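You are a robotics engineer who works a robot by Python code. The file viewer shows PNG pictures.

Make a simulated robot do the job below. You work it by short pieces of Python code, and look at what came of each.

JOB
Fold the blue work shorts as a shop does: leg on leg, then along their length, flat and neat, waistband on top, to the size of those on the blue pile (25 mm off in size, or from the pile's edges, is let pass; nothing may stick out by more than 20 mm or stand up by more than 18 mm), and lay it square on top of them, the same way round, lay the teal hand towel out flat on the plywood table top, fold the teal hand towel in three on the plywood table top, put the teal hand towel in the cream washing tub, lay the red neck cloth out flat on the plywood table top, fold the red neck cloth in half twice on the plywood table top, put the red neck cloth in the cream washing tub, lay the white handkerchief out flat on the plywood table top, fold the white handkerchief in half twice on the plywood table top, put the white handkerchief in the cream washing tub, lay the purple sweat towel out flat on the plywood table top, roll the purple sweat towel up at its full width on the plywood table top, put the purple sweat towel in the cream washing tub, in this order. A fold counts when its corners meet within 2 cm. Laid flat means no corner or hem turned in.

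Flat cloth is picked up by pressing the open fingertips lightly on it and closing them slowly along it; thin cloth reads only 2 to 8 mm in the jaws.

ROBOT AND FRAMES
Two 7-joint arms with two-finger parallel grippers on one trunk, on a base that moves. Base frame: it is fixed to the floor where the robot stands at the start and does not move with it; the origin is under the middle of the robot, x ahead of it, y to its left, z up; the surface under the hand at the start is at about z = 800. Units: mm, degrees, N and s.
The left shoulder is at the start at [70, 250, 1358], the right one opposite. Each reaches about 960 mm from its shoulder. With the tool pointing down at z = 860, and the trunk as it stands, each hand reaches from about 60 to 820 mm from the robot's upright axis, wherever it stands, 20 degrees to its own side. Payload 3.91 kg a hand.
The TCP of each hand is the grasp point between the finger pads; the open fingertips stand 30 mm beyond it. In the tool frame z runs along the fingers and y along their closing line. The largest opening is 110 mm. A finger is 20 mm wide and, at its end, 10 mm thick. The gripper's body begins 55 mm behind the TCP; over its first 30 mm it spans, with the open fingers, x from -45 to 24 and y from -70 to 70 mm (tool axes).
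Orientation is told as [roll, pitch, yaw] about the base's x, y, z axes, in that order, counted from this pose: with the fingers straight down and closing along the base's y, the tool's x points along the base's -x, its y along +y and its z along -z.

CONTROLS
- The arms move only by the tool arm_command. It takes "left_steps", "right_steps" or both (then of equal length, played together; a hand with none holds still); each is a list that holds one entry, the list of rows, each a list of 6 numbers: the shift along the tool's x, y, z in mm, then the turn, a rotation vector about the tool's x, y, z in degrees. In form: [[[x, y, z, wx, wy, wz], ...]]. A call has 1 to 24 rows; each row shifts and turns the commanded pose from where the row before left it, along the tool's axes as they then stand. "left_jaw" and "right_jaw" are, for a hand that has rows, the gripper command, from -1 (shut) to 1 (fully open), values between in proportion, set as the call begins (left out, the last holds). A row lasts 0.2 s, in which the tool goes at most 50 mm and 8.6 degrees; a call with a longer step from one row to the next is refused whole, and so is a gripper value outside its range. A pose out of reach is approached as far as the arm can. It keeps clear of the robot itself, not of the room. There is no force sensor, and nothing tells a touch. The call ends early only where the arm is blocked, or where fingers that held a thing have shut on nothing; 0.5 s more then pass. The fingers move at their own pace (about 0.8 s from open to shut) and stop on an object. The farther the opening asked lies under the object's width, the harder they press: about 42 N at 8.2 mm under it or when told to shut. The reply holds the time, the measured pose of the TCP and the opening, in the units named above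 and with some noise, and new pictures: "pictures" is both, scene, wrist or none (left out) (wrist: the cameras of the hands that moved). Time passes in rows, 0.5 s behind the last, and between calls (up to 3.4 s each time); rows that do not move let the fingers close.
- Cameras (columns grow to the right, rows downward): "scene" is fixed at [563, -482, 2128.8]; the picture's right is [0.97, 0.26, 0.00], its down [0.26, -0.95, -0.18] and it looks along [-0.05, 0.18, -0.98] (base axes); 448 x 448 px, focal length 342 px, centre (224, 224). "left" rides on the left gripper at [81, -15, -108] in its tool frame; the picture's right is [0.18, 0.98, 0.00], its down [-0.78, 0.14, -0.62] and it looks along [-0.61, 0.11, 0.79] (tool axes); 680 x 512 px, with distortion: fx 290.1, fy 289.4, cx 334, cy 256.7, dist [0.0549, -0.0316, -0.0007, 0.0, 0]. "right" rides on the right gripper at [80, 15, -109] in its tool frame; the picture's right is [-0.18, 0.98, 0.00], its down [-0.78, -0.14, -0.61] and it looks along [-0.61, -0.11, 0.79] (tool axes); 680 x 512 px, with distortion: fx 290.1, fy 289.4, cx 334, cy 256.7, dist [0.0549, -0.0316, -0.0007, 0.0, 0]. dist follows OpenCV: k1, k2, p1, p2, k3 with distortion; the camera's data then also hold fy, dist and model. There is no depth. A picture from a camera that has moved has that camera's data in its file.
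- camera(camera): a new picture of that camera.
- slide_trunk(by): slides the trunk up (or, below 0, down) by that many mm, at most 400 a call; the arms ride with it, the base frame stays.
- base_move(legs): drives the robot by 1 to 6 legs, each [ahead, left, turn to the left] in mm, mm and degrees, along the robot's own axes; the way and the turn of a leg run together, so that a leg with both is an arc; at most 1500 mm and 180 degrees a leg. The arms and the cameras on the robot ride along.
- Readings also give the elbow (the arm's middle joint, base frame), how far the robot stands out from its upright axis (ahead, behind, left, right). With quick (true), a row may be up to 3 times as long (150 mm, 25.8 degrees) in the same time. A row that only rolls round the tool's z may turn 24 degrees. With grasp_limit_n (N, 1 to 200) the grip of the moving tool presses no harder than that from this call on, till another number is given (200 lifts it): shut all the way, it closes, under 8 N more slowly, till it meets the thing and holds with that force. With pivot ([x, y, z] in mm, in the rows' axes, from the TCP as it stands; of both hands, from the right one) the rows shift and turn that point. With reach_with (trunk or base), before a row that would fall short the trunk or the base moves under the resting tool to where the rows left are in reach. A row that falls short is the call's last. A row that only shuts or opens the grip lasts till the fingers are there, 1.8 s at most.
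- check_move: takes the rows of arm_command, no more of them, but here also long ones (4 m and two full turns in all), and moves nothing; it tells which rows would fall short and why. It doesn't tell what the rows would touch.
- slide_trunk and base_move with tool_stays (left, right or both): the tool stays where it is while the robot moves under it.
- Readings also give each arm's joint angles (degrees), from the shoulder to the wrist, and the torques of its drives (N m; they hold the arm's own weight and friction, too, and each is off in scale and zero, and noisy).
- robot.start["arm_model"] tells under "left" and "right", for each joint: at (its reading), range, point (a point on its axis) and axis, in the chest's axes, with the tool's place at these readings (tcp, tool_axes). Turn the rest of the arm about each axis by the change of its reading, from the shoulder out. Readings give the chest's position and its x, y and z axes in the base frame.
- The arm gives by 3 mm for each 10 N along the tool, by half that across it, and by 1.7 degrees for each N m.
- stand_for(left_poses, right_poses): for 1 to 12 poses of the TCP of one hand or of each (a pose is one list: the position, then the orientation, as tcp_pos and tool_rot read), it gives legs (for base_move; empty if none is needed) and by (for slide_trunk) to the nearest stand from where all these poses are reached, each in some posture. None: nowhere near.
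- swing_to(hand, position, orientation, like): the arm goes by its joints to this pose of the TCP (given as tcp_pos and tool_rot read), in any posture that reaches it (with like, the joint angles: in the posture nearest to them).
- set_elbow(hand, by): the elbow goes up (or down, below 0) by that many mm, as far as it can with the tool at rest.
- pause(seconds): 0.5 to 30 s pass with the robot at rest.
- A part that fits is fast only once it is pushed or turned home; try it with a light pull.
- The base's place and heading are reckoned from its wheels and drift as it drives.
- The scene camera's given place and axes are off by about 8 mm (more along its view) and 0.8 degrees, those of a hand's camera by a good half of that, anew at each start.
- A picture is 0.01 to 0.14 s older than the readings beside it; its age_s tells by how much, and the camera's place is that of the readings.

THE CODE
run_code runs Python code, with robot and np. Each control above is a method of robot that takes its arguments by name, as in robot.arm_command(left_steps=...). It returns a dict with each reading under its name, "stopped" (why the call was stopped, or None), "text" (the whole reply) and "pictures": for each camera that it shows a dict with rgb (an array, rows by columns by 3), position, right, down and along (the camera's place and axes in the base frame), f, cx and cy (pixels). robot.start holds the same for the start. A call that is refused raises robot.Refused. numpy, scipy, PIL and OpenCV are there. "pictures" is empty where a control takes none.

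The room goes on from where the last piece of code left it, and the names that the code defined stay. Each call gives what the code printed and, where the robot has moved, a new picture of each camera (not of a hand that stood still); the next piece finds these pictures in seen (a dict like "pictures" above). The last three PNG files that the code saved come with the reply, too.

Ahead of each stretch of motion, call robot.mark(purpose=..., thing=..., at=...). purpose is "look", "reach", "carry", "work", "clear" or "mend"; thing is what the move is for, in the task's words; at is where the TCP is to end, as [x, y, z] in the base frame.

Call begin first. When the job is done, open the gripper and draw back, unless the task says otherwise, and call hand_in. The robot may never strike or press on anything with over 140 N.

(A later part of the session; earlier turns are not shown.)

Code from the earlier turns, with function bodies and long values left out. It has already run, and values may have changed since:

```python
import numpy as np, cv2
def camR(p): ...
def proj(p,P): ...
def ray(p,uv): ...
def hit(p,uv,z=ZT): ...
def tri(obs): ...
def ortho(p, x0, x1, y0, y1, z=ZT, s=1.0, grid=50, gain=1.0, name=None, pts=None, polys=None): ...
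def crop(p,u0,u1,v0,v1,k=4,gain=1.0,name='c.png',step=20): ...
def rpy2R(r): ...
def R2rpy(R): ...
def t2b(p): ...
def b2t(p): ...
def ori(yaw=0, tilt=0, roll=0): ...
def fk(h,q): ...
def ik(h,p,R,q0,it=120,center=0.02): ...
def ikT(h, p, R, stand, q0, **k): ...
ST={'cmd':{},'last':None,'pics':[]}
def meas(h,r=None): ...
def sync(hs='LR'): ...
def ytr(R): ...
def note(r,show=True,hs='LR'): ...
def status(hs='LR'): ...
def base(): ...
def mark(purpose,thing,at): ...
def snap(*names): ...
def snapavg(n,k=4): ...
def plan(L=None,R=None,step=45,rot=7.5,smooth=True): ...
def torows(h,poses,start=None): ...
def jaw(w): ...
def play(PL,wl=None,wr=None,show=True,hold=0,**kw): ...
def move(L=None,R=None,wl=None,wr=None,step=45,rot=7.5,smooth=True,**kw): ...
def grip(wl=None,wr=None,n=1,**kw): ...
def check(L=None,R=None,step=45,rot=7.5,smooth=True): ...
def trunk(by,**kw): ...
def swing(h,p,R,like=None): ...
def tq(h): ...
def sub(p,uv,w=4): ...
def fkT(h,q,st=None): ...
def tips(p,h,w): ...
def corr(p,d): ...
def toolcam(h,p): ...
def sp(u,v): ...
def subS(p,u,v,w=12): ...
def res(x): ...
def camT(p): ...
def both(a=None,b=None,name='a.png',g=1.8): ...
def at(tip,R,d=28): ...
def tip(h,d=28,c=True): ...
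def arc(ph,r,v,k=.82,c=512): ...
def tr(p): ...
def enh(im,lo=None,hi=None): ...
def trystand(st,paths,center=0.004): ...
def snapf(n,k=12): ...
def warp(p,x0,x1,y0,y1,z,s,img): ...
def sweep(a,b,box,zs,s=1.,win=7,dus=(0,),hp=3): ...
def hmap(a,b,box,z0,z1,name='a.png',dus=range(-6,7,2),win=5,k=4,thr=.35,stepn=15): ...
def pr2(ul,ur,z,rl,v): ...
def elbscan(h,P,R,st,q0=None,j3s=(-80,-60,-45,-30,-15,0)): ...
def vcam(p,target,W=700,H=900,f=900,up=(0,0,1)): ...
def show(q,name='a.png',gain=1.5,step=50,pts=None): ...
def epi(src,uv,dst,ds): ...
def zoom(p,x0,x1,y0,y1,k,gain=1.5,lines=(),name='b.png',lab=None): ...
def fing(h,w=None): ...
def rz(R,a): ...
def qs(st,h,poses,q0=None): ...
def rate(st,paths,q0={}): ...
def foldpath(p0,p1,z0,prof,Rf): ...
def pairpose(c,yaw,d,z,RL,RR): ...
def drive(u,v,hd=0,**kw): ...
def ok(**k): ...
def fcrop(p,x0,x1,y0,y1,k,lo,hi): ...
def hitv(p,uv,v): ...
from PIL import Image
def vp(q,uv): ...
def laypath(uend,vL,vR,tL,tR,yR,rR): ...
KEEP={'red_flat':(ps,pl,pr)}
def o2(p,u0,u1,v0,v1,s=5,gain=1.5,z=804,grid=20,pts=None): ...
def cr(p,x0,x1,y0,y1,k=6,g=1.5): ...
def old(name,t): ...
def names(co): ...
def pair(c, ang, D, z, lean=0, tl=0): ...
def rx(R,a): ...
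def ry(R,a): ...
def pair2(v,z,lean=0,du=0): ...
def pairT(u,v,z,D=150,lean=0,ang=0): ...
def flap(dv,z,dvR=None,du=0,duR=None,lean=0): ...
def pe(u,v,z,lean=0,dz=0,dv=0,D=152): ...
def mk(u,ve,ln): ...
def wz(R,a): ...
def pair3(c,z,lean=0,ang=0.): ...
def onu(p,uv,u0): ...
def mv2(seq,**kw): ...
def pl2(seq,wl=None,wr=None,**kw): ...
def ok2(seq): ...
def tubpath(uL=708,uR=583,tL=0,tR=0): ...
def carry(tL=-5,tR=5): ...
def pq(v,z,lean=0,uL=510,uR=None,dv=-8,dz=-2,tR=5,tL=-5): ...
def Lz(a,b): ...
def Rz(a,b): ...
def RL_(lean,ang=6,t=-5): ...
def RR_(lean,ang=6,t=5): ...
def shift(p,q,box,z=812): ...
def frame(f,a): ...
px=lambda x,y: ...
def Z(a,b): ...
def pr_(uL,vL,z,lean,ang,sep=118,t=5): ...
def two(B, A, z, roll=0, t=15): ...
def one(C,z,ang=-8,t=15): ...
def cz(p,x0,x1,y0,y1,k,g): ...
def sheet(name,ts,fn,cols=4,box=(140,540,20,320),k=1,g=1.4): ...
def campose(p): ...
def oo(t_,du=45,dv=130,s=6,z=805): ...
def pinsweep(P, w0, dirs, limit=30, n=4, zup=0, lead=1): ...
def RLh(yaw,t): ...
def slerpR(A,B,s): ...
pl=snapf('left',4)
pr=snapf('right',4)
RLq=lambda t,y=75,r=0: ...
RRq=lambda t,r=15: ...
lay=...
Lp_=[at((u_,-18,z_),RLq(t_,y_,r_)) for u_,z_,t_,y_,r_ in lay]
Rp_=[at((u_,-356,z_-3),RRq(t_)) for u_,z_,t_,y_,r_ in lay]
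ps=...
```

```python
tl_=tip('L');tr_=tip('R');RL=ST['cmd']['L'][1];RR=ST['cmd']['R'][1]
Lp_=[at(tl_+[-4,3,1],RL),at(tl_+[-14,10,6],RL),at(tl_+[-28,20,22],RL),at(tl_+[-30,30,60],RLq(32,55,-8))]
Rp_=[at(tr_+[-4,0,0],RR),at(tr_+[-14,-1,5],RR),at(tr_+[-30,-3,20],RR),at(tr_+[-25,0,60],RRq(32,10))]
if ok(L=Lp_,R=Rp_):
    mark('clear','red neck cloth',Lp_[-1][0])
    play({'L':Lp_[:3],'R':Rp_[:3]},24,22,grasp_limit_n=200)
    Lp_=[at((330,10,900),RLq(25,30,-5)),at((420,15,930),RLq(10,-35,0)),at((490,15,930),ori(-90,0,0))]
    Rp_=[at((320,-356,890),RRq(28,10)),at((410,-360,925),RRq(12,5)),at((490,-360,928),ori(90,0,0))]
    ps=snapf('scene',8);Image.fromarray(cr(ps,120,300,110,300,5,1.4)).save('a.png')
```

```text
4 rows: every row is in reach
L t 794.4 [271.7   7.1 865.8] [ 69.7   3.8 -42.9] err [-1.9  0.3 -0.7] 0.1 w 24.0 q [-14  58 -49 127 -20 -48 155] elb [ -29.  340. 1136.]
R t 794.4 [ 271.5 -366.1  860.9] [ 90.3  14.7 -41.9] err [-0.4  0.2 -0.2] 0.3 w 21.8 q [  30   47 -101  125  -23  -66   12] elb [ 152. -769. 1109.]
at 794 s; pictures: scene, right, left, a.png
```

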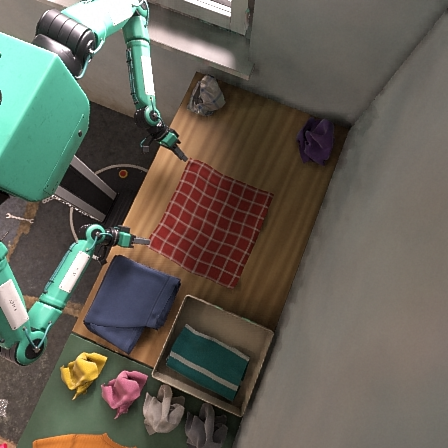

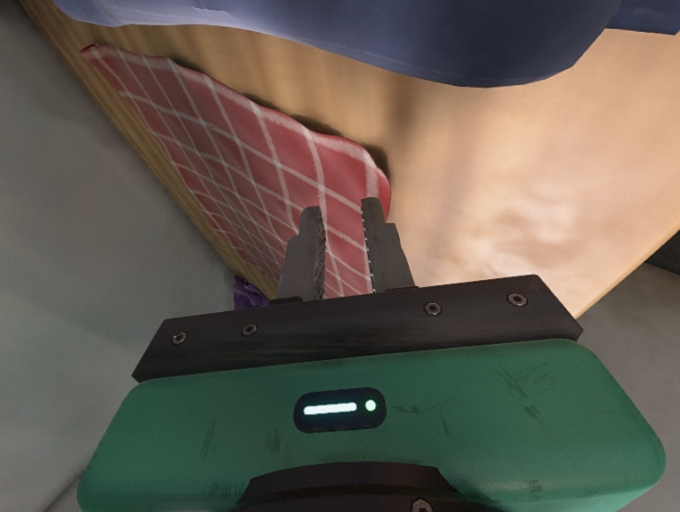

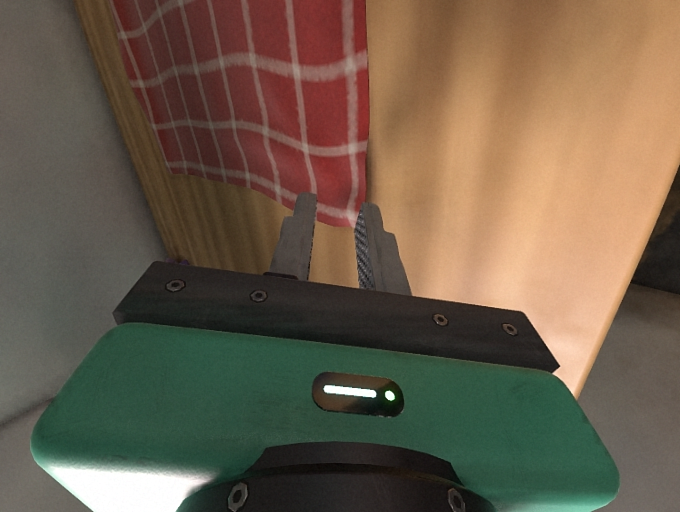

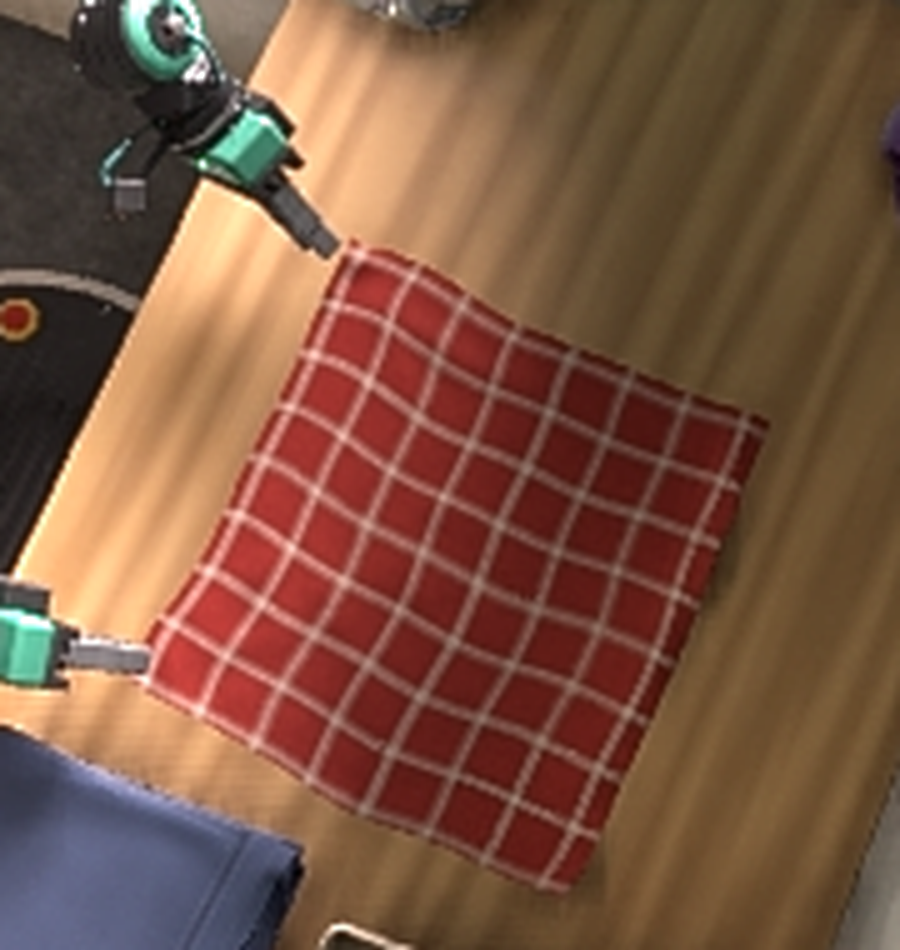

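```python
Lp_=[at((320,10,890),RLq(28,30,-5)),at((410,20,915),RLq(12,-35,0)),at((495,20,905),ori(-90,0,0))]
Rp_=[at((315,-356,880),RRq(30,10)),at((410,-358,905),RRq(14,5)),at((495,-355,903),ori(90,0,0))]
if ok(L=Lp_,R=Rp_):
    mark('reach','red neck cloth',(495,20,835))
    move(L=Lp_,R=Rp_,wl=48,wr=48,rot=8.4)
    pl=snapf('left',6);pr=snapf('right',6)
    a=o2(pl,260,740,-60,80,s=2.5,z=805,gain=1.5);b=o2(pr,260,740,-430,-290,s=2.5,z=805,gain=1.5)
    Image.fromarray(np.hstack([a,b])).save('a.png')
```

```text
23 rows: every row is in reach
L t 798.9 [494.2  20.6 932.4] [-89.9   0.   -0.1] err [-0.8  0.6 -0.6] 0.1 w 48.0 q [ 56  48 -79  99  65 -79 -38] elb [ 251.  292. 1204.]
R t 798.9 [ 495.  -355.1  931.4] [90.   0.1  0.2] err [-0.  -0.1  0.4] 0.2 w 47.7 q [ 60  31 -85  95  64 -82 -25] elb [ 319. -679. 1185.]
at 799 s; pictures: scene, right, left, a.png
```

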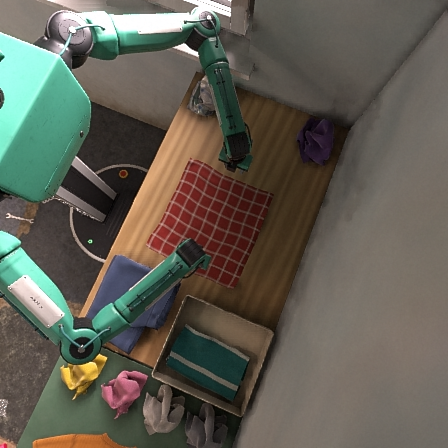

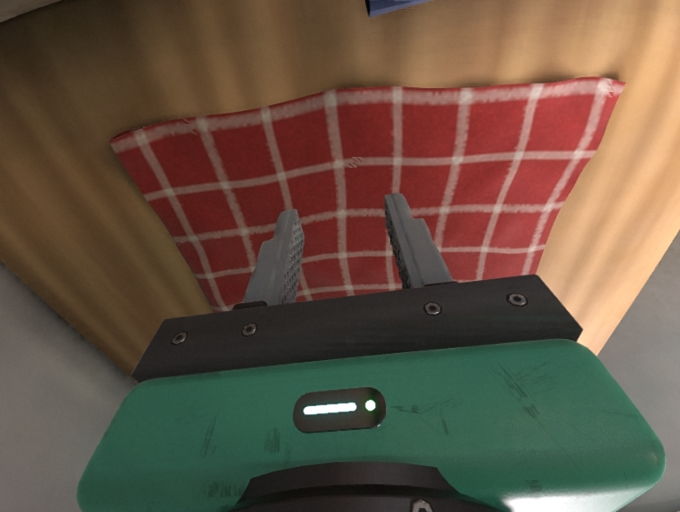

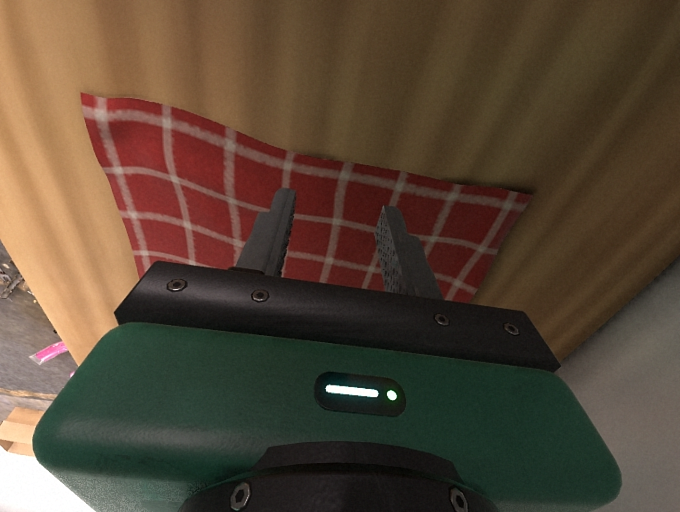

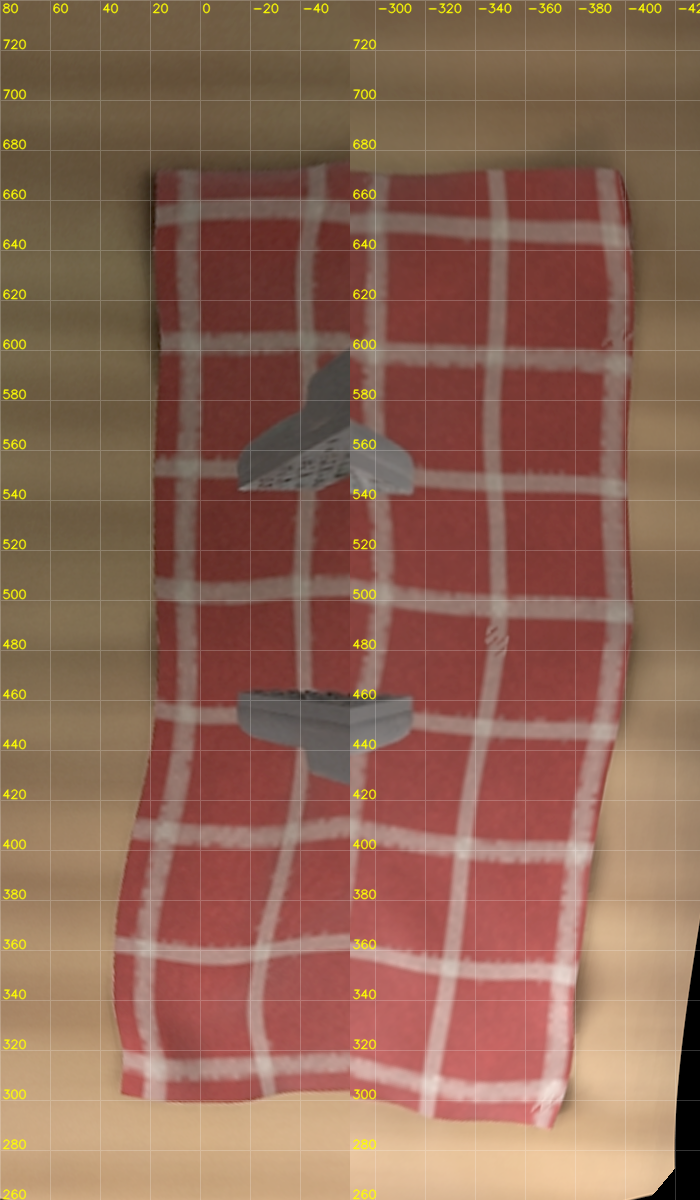

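```python
k_=KEEP['red_flat'];k_=k_ if isinstance(k_,dict) else k_[0]
ps=snapf('scene',10)
a=o2(k_,220,800,-450,130,s=1.6,z=805,gain=1.5,grid=50);b=o2(ps,220,800,-450,130,s=1.6,z=805,gain=1.5,grid=50)
Image.fromarray(np.hstack([a,b])).save('b.png')
Image.fromarray(np.hstack([cr(pl,440,560,160,260,7,2.2),cr(pr,90,210,100,200,7,2.2)])).save('c.png')
a=o2(old('left',474),260,760,-100,150,s=2,z=805,gain=1.5);b=o2(old('right',474),260,760,-460,-210,s=2,z=805,gain=1.5)
Image.fromarray(np.hstack([a,b])).save('a.png')
```

```text
at 799 s; pictures: b.png, c.png, a.png
```

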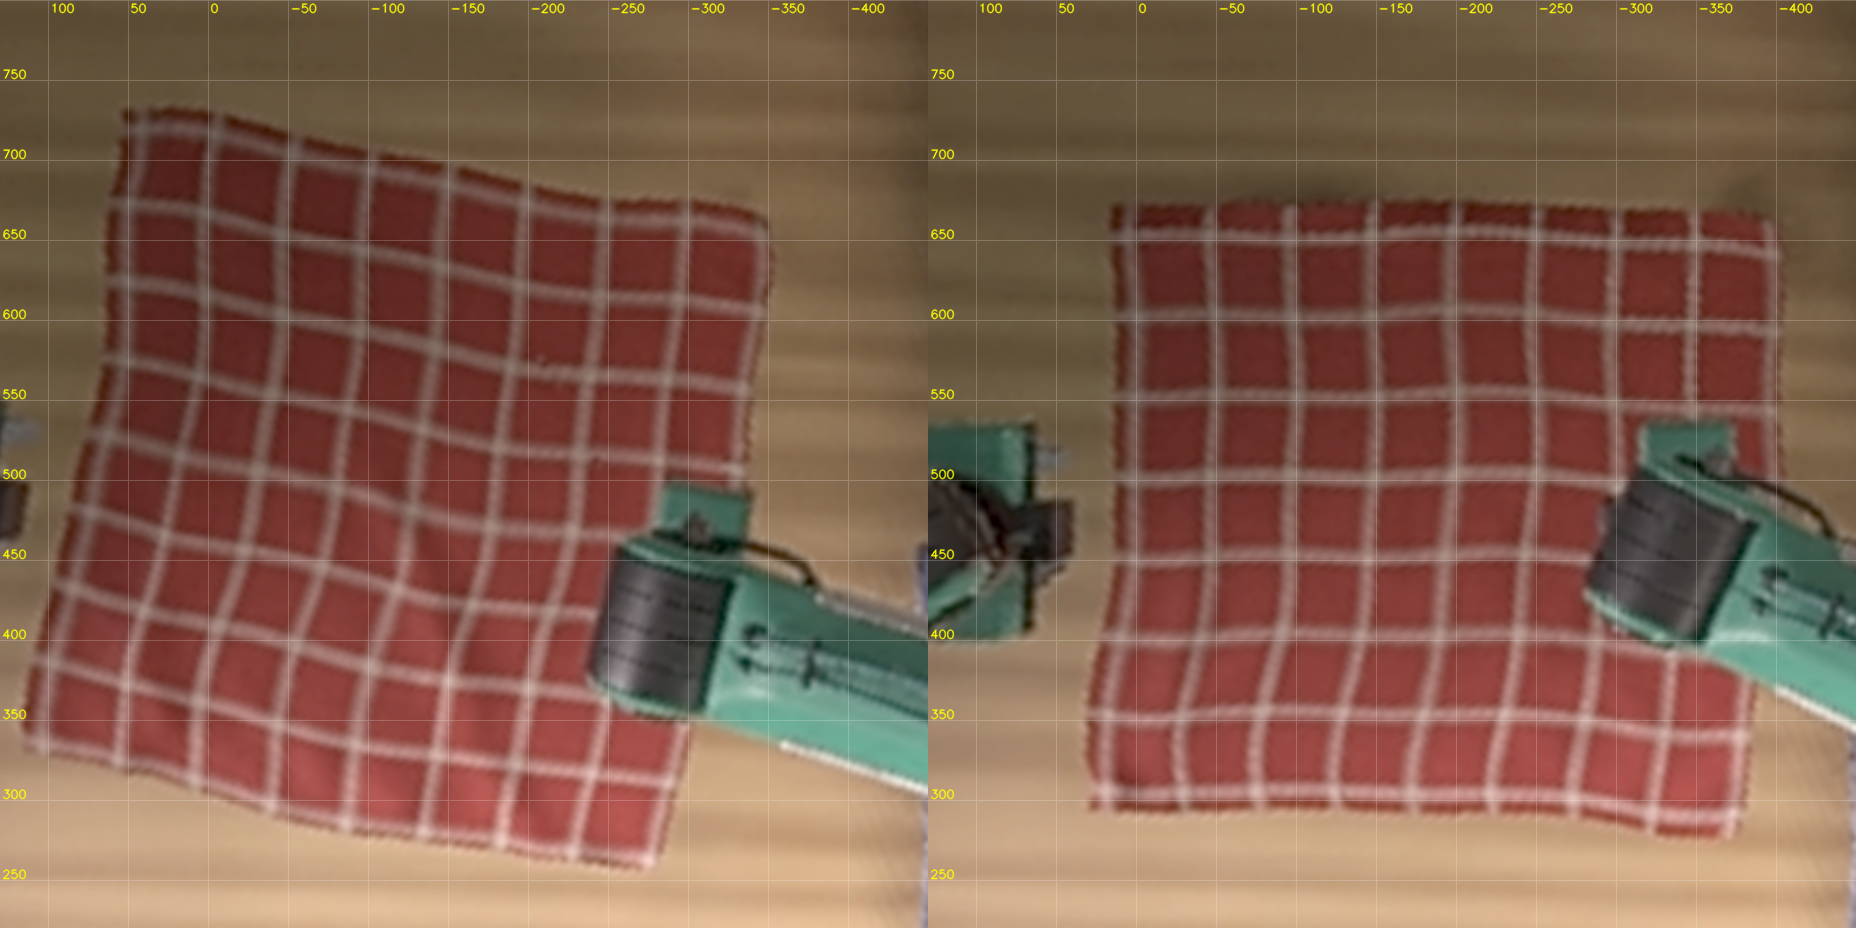

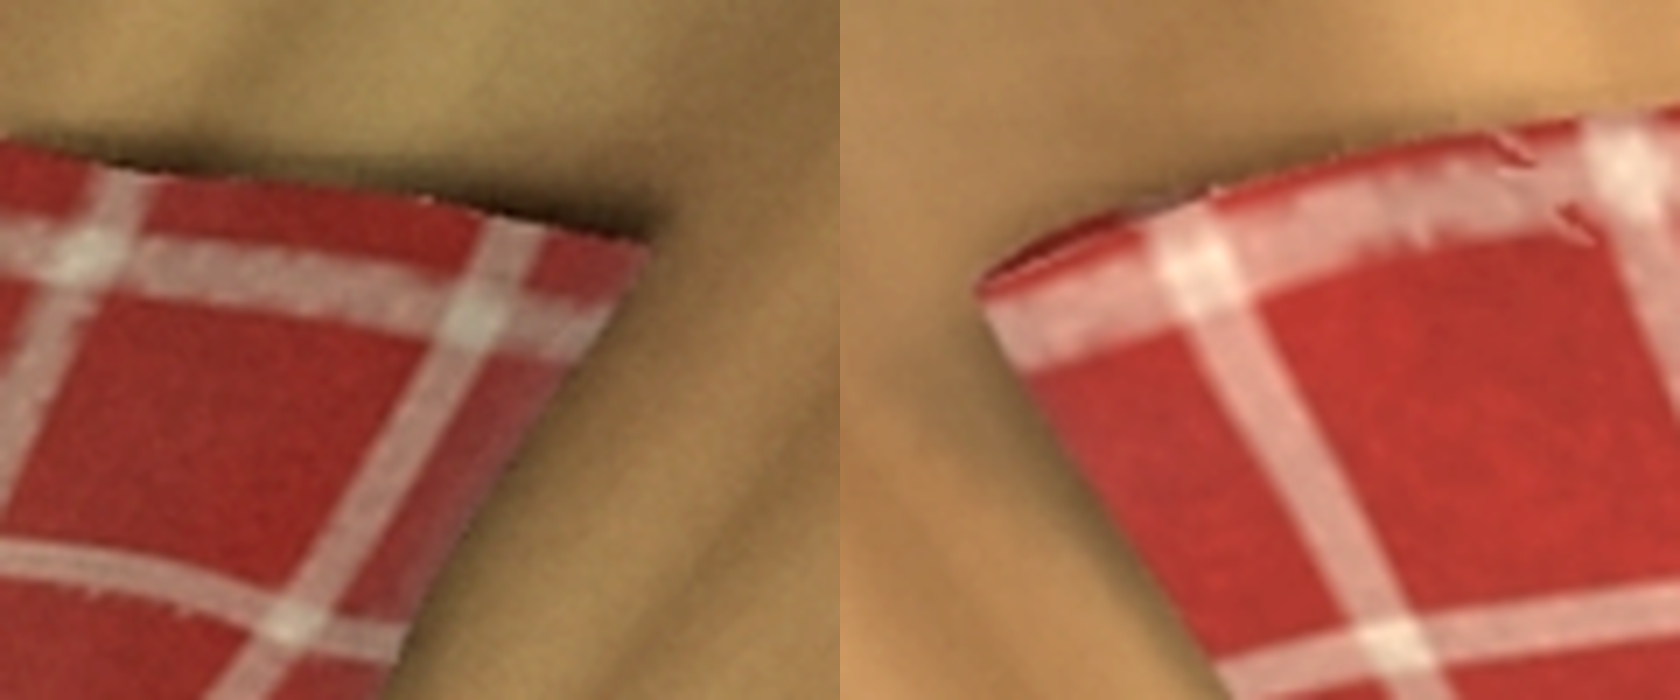

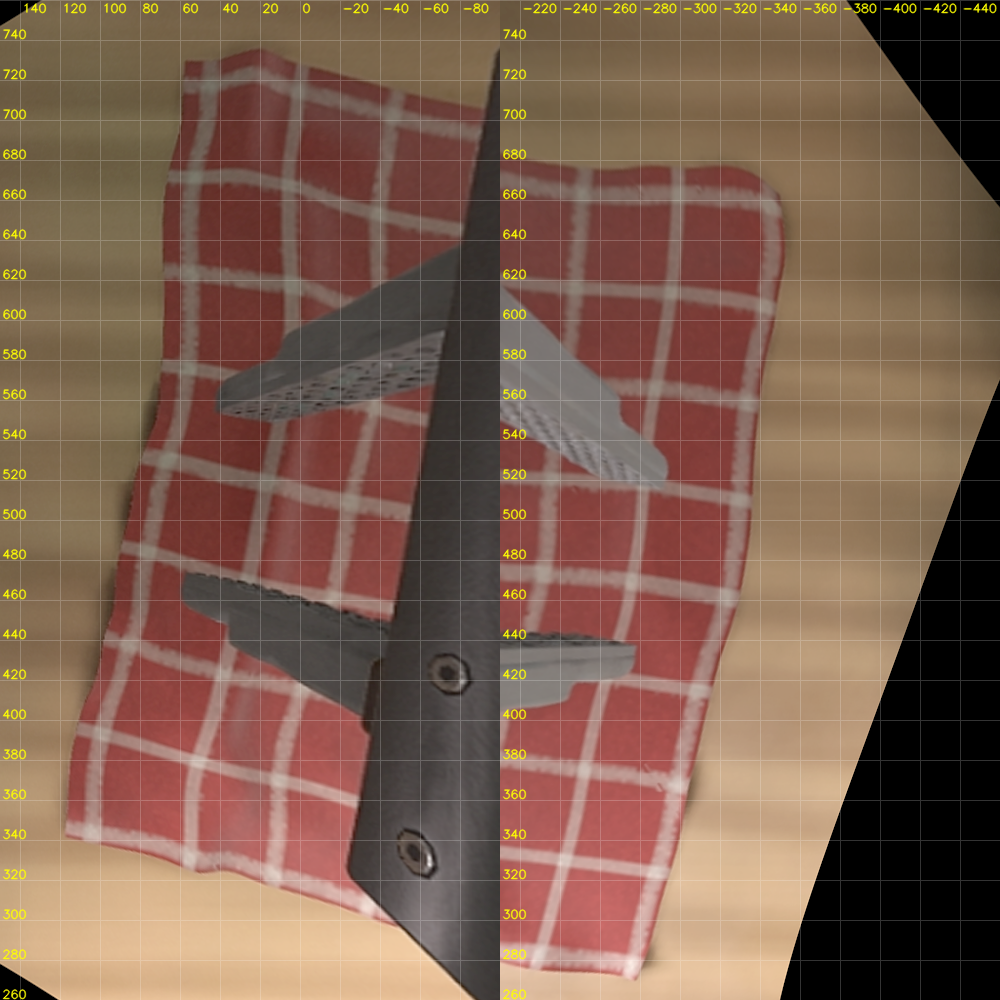

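```python
Image.fromarray(np.vstack([np.hstack([cr(old('right',467),280,420,130,240,6,2.2),cr(old('right',470),280,420,130,240,6,2.2)]),np.hstack([cr(old('right',474),120,260,160,270,6,2.0),cr(pr,540,680,40,150,6,1.3)])])).save('a.png')
Image.fromarray(np.hstack([cr(old('right',476),20,160,170,280,6,2.0),cr(old('right',794),310,450,130,240,6,1.3)])).save('b.png')
```

```text
at 799 s; pictures: a.png, b.png
```

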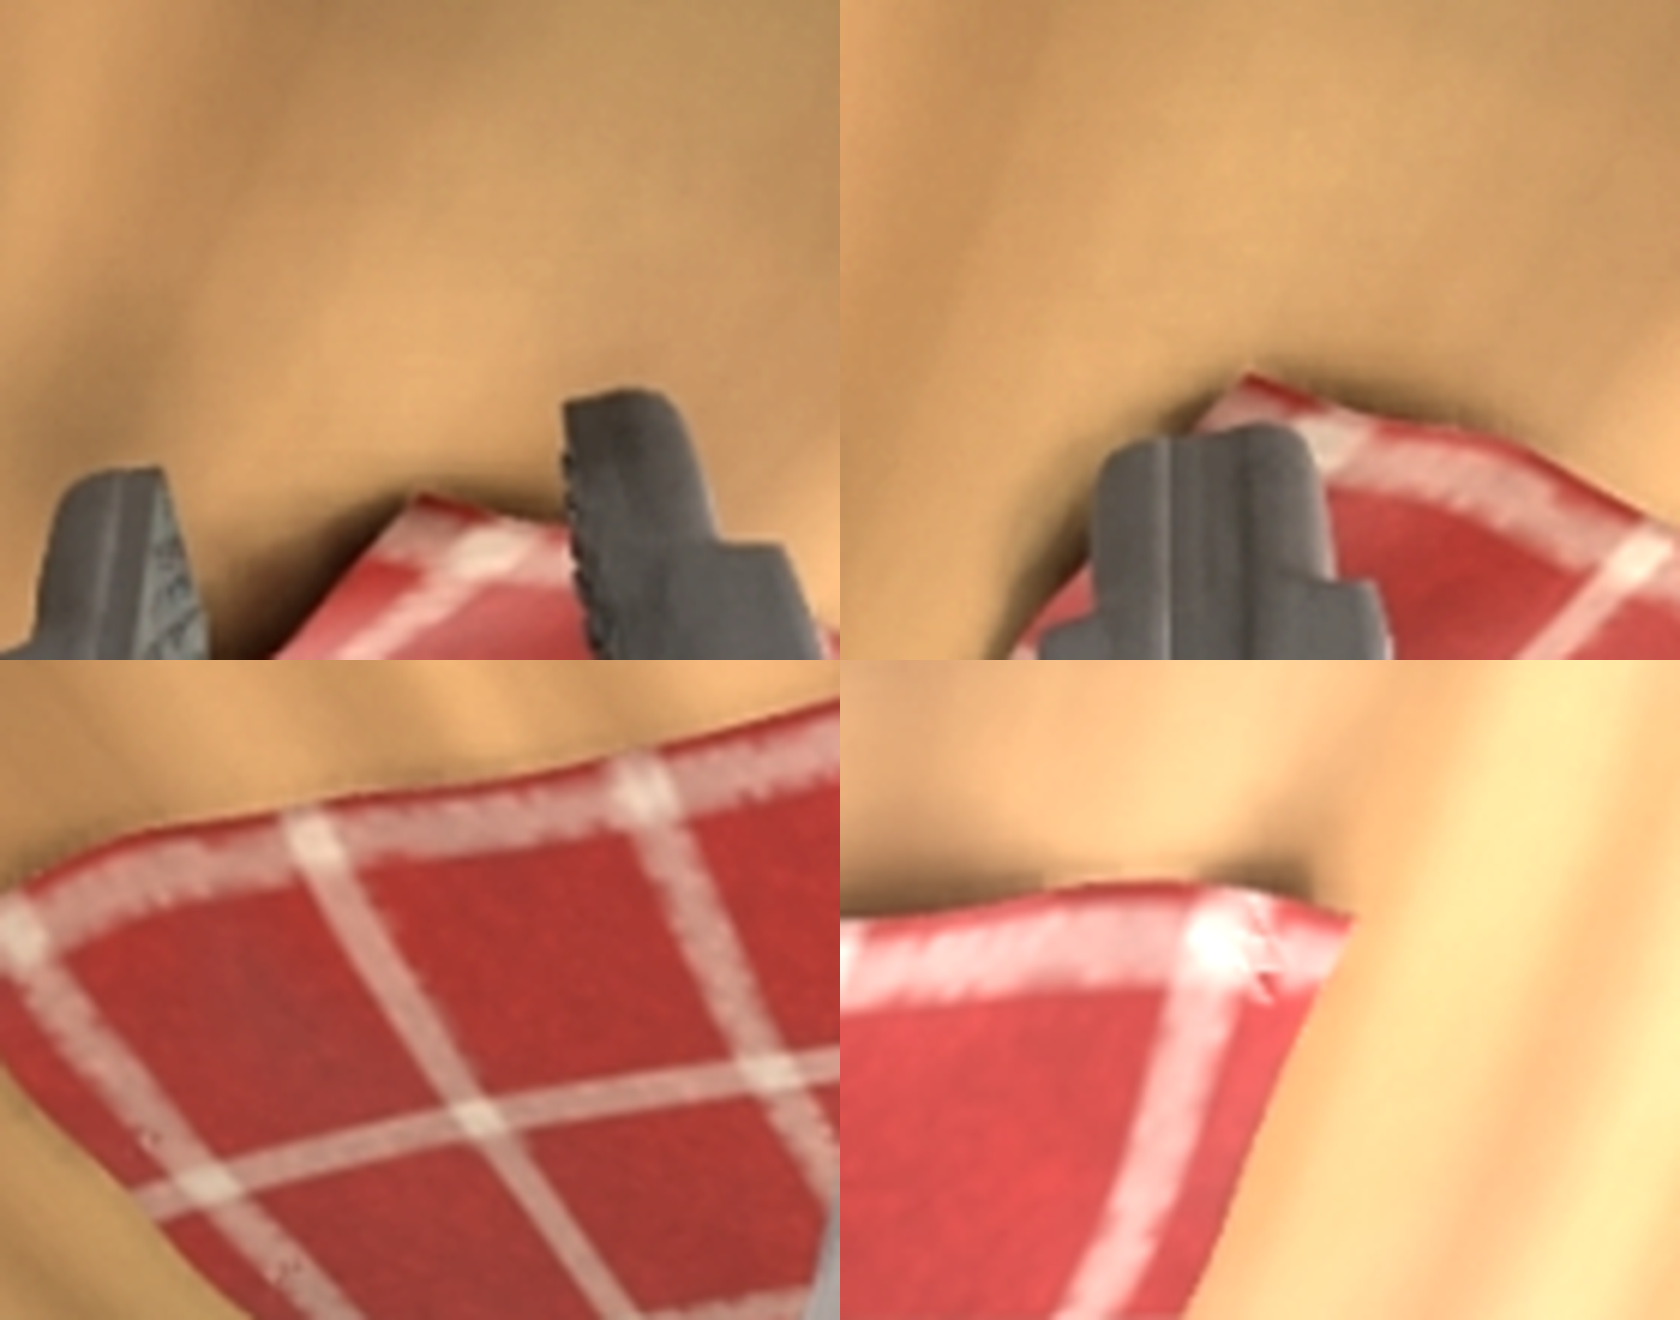

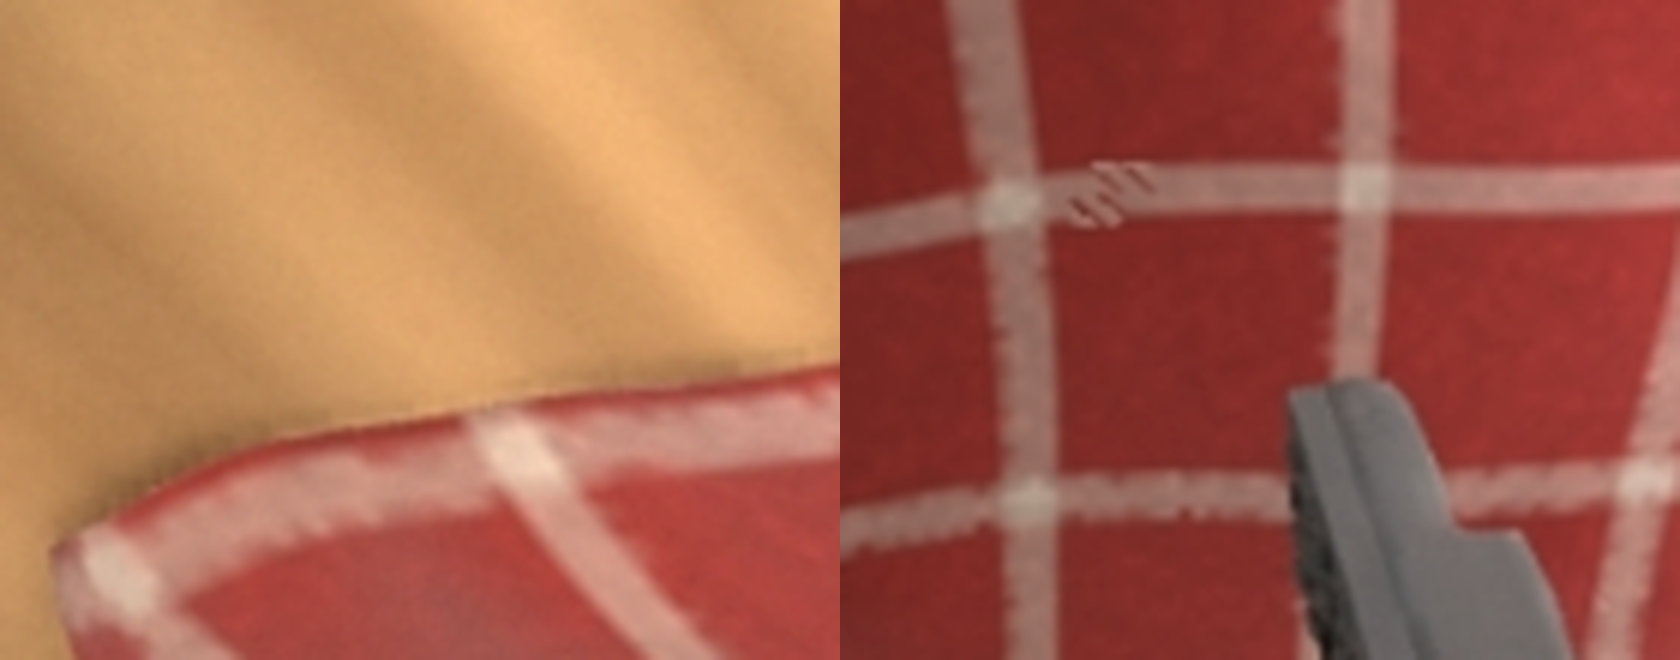

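```python
RL1=ori(-90,0,0);RR1=ori(88,0,0)
Lp_=[at((502.5,2,812),RL1)];Rp_=[at((493.5,-386,811),RR1)]
if ok(L=Lp_,R=Rp_):
    move(L=Lp_,R=Rp_,step=30)
    pl=snapf('left',4);pr=snapf('right',4)
    print(tip('L',c=False),tip('R',c=False))
    a=o2(pl,450,560,-30,40,s=7,z=805,gain=1.6);b=o2(pr,440,550,-425,-355,s=7,z=805,gain=1.6)
    Image.fromarray(np.hstack([a,b])).save('a.png')
```

```text
3 rows: every row is in reach
L t 800.7 [502.4   2.  840. ] [-89.7  -0.    0. ] err [-0.1 -0.  -0. ] 0.3 w 48.0 q [ 50  40 -81  87  60 -72 -40] elb [ 259.  255. 1159.]
R t 800.7 [ 494.1 -386.   838.9] [88.   0.1  0.1] err [ 0.6 -0.  -0.1] 0.1 w 47.7 q [ 53  31 -87  86  59 -73 -29] elb [ 295. -679. 1149.]
[502.4   2.  812. ] [ 494.1 -386.   810.9]
at 801 s; pictures: scene, right, left, a.png
```

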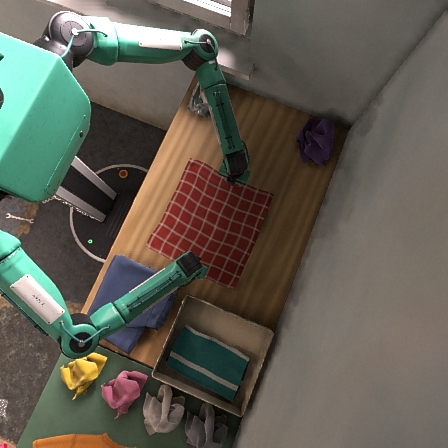

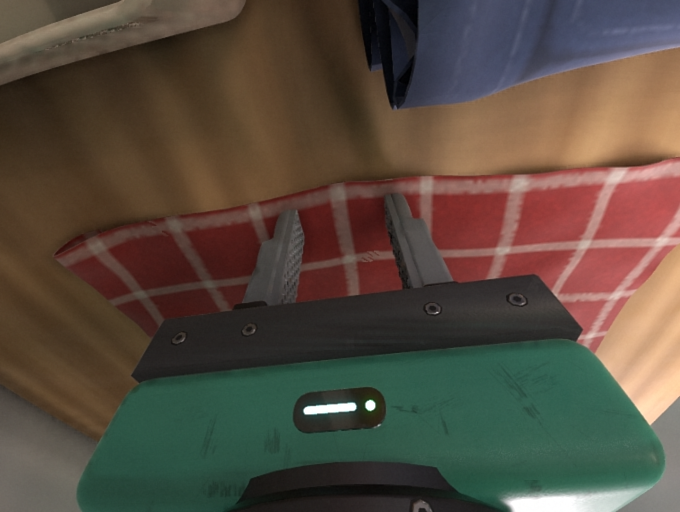

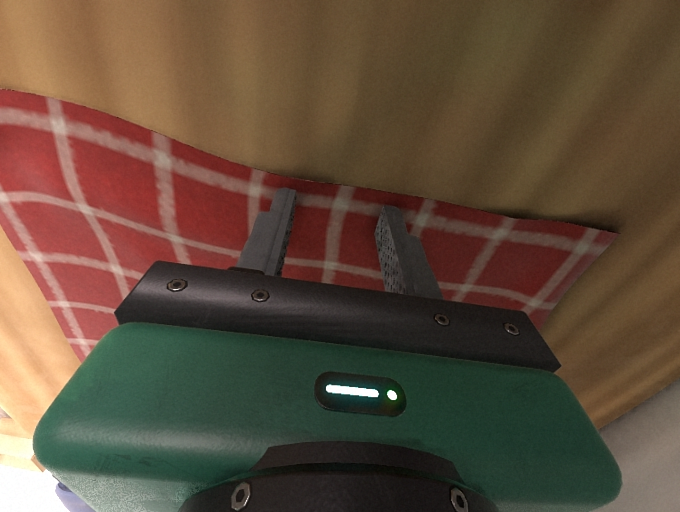

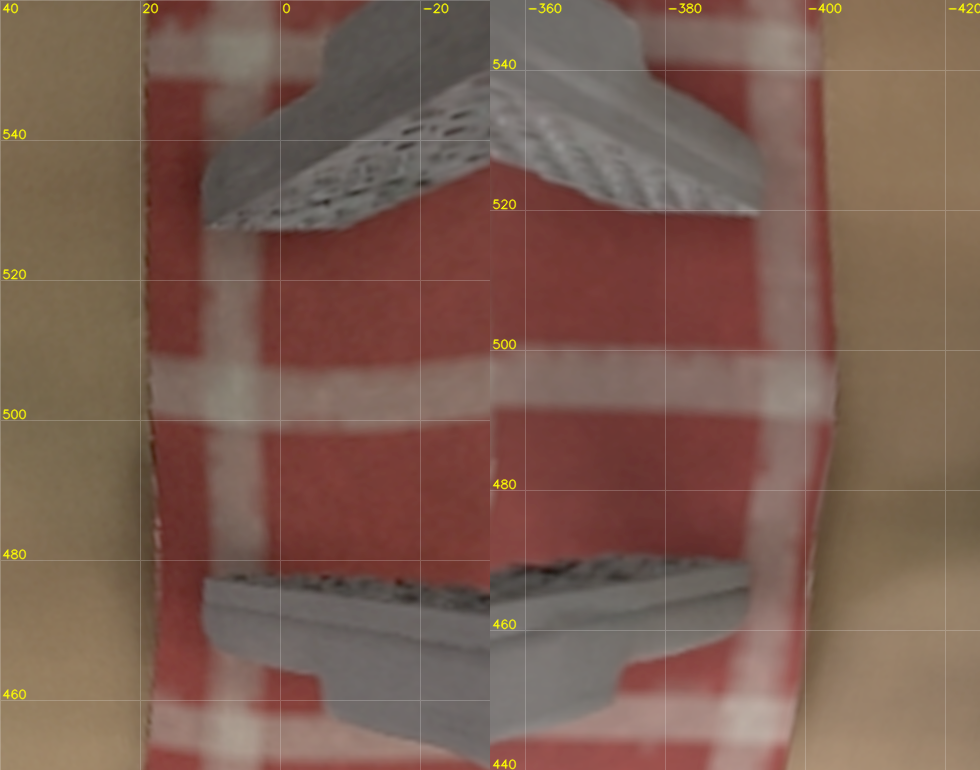

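```python
mark('work','red neck cloth',(590,3,1035))
move(L=[at((502.3,2.5,802),RL1)],R=[at((493.2,-387,801.2),RR1)],step=6)
grip(wl=0,wr=0,grasp_limit_n=30)
pl=snapf('left',2);pr=snapf('right',2)
seq=[(503,812,0),(510,860,0),(535,940,3),(570,1000,8),(592,1015,12)]
Lp_=[at((u_,3.5,z_),ry(RL1,-t_)) for u_,z_,t_ in seq];Rp_=[at((u_-9+9*min(1,(z_-803)/200),-388.5,z_-1.5),ry(wz(RR1,2*min(1,(z_-803)/200)),-t_)) for u_,z_,t_ in seq]
if ST['last'] and ok(L=Lp_,R=Rp_):
    move(L=Lp_,R=Rp_,step=25)
    pl=snapf('left',2);pr=snapf('right',2)
    Image.fromarray(np.hstack([cr(pl,240,440,0,240,4,2),cr(pr,240,440,0,240,4,2)])).save('a.png')
```

```text
L t 801.4 [502.6   3.5 834.2] [-89.6  -0.1   0.3] err [0.3 1.  4.2] 0.5 w 48.0 q [ 50  40 -81  86  60 -71 -40] elb [ 259.  253. 1156.]
R t 801.4 [ 494.3 -386.2  832.7] [88.   0.2 -0.2] err [1.1 0.8 3.5] 0.3 w 47.7 q [ 53  31 -87  85  58 -72 -29] elb [ 295. -677. 1146.]
L t 803.8 [502.8   3.1 834.1] [-90.    0.2   0.3] err [0.5 0.6 4.1] 0.4 w 2.2 q [ 50  40 -81  86  60 -71 -41] elb [ 258.  253. 1156.]
R t 803.8 [ 494.2 -386.1  832.6] [88.2 -0.2 -0.2] err [1.  0.9 3.4] 0.3 w 2.2 q [ 53  30 -87  85  58 -72 -29] elb [ 296. -676. 1146.]
6 rows: every row is in reach
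L t 806.6 [ 586.1    4.4 1043. ] [-90.1  -0.1  12.2] err [-0.   0.9  0.6] 0.2 w 2.2 q [ 66  44 -75  96  63 -82 -39] elb [ 288.  275. 1241.]
R t 806.6 [ 586.6 -388.7 1041.5] [ 89.9  -0.  -12.2] err [ 0.5 -0.2  0.6] 0.2 w 2.2 q [ 69  34 -80  94  62 -83 -30] elb [ 335. -696. 1242.]
at 807 s; pictures: scene, right, left, a.png
```

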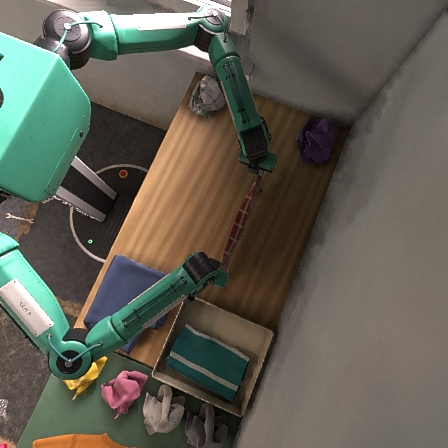

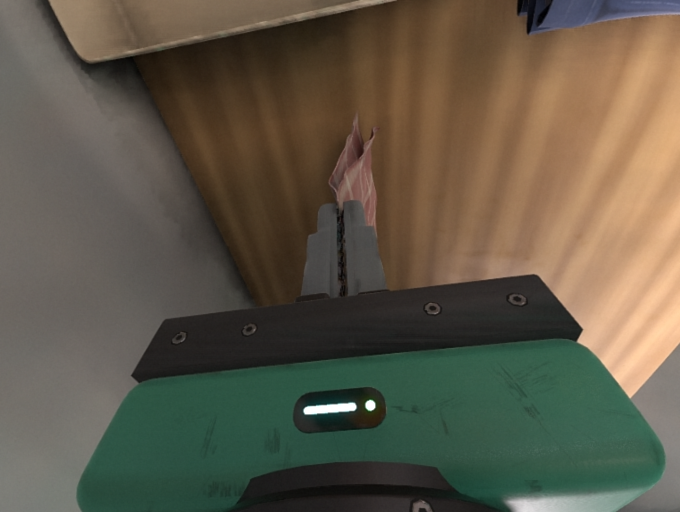

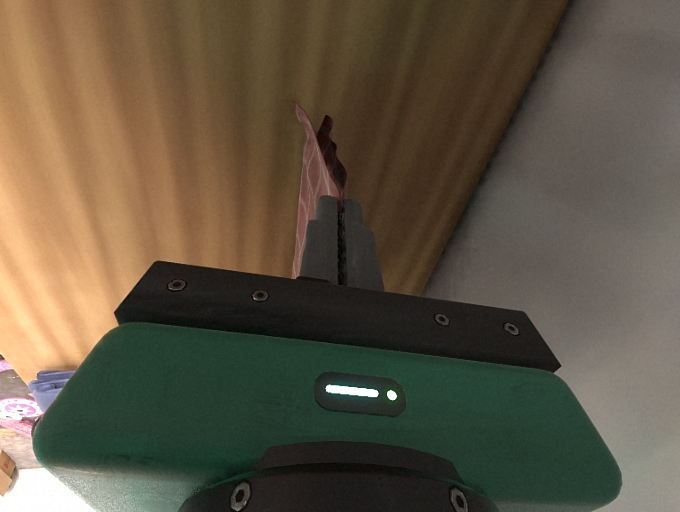

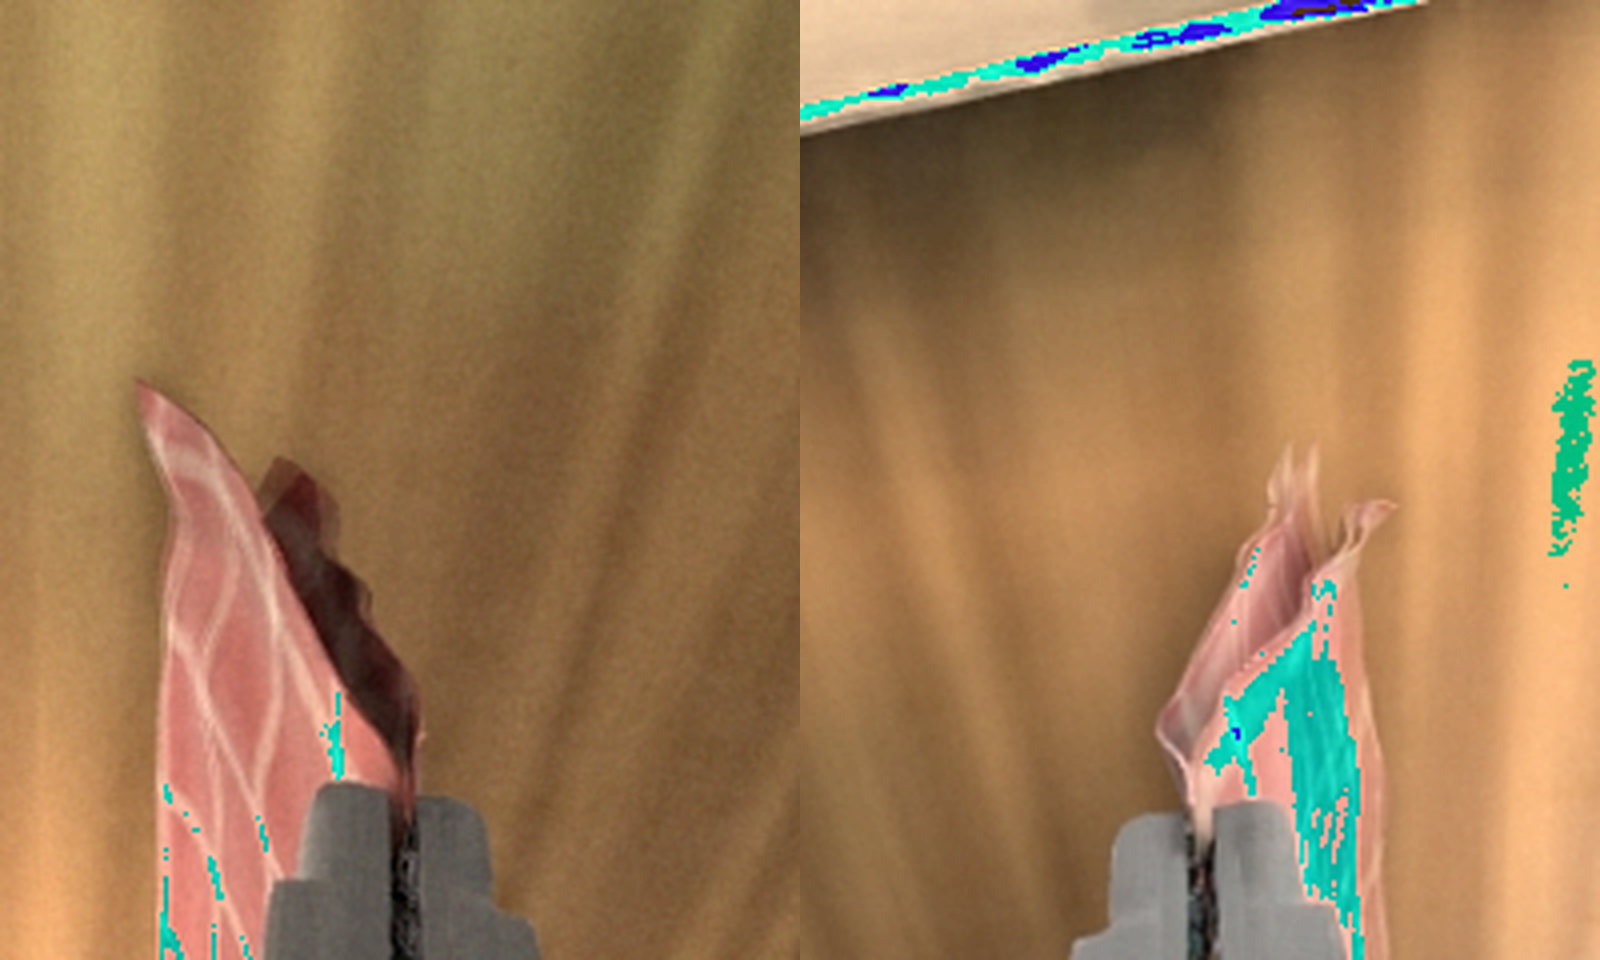

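```python
pl=snapf('left',6);pr=snapf('right',6)
Image.fromarray(np.hstack([cr(pl,280,380,85,215,8,2.6),cr(pr,310,410,95,225,8,1.5)])).save('a.png')
```

```text
at 809 s; pictures: a.png
```

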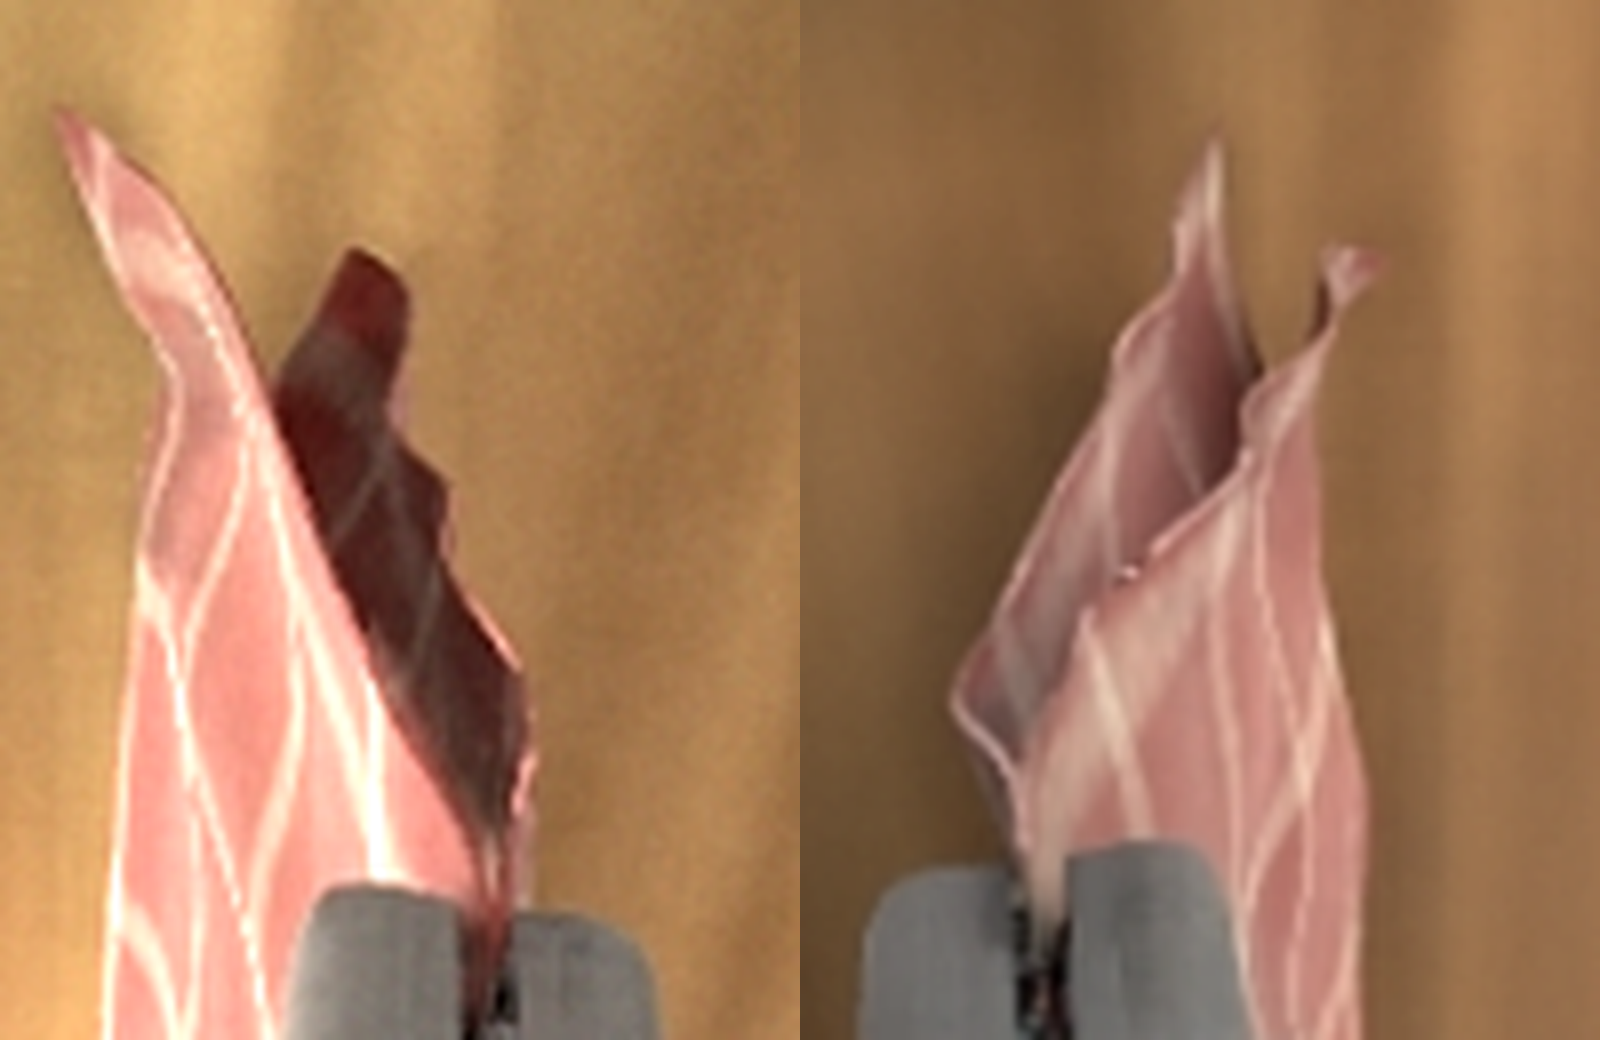

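```python
seq=[(580,1003,13),(540,990,16),(490,976,20),(450,950,26),(395,890,35),(350,843,42),(322,822,45)]
Lp_=[at((u_,3.5,z_),ry(RL1,-t_)) for u_,z_,t_ in seq];Rp_=[at((u_,-388.5,z_-1.5),ry(ori(90,0,0),-t_)) for u_,z_,t_ in seq]
if ok(L=Lp_,R=Rp_):
    move(L=Lp_,R=Rp_,step=22)
    pl=snapf('left',3);pr=snapf('right',3);ps=snapf('scene',6)
    Image.fromarray(o2(ps,250,600,-450,70,s=2.5,z=805,gain=1.5,grid=50)).save('a.png')
    Image.fromarray(np.hstack([cr(pl,300,600,20,260,3,1.7),cr(pr,80,380,20,260,3,1.4)])).save('b.png')
```

```text
8 rows: every row is in reach
L t 812.8 [301.4   4.  841.6] [-90.    0.3  45.2] err [-0.8  0.5 -0.2] 0.3 w 2.2 q [ 23  56 -91 121 -26 -67  11] elb [ 105.  331. 1139.]
R t 812.8 [ 301.6 -388.3  839.9] [ 90.   -0.  -44.8] err [-0.6  0.2 -0.4] 0.2 w 2.2 q [  34   41 -104  119  -20  -81   14] elb [ 182. -738. 1096.]
at 813 s; pictures: scene, right, left, a.png, b.png
```

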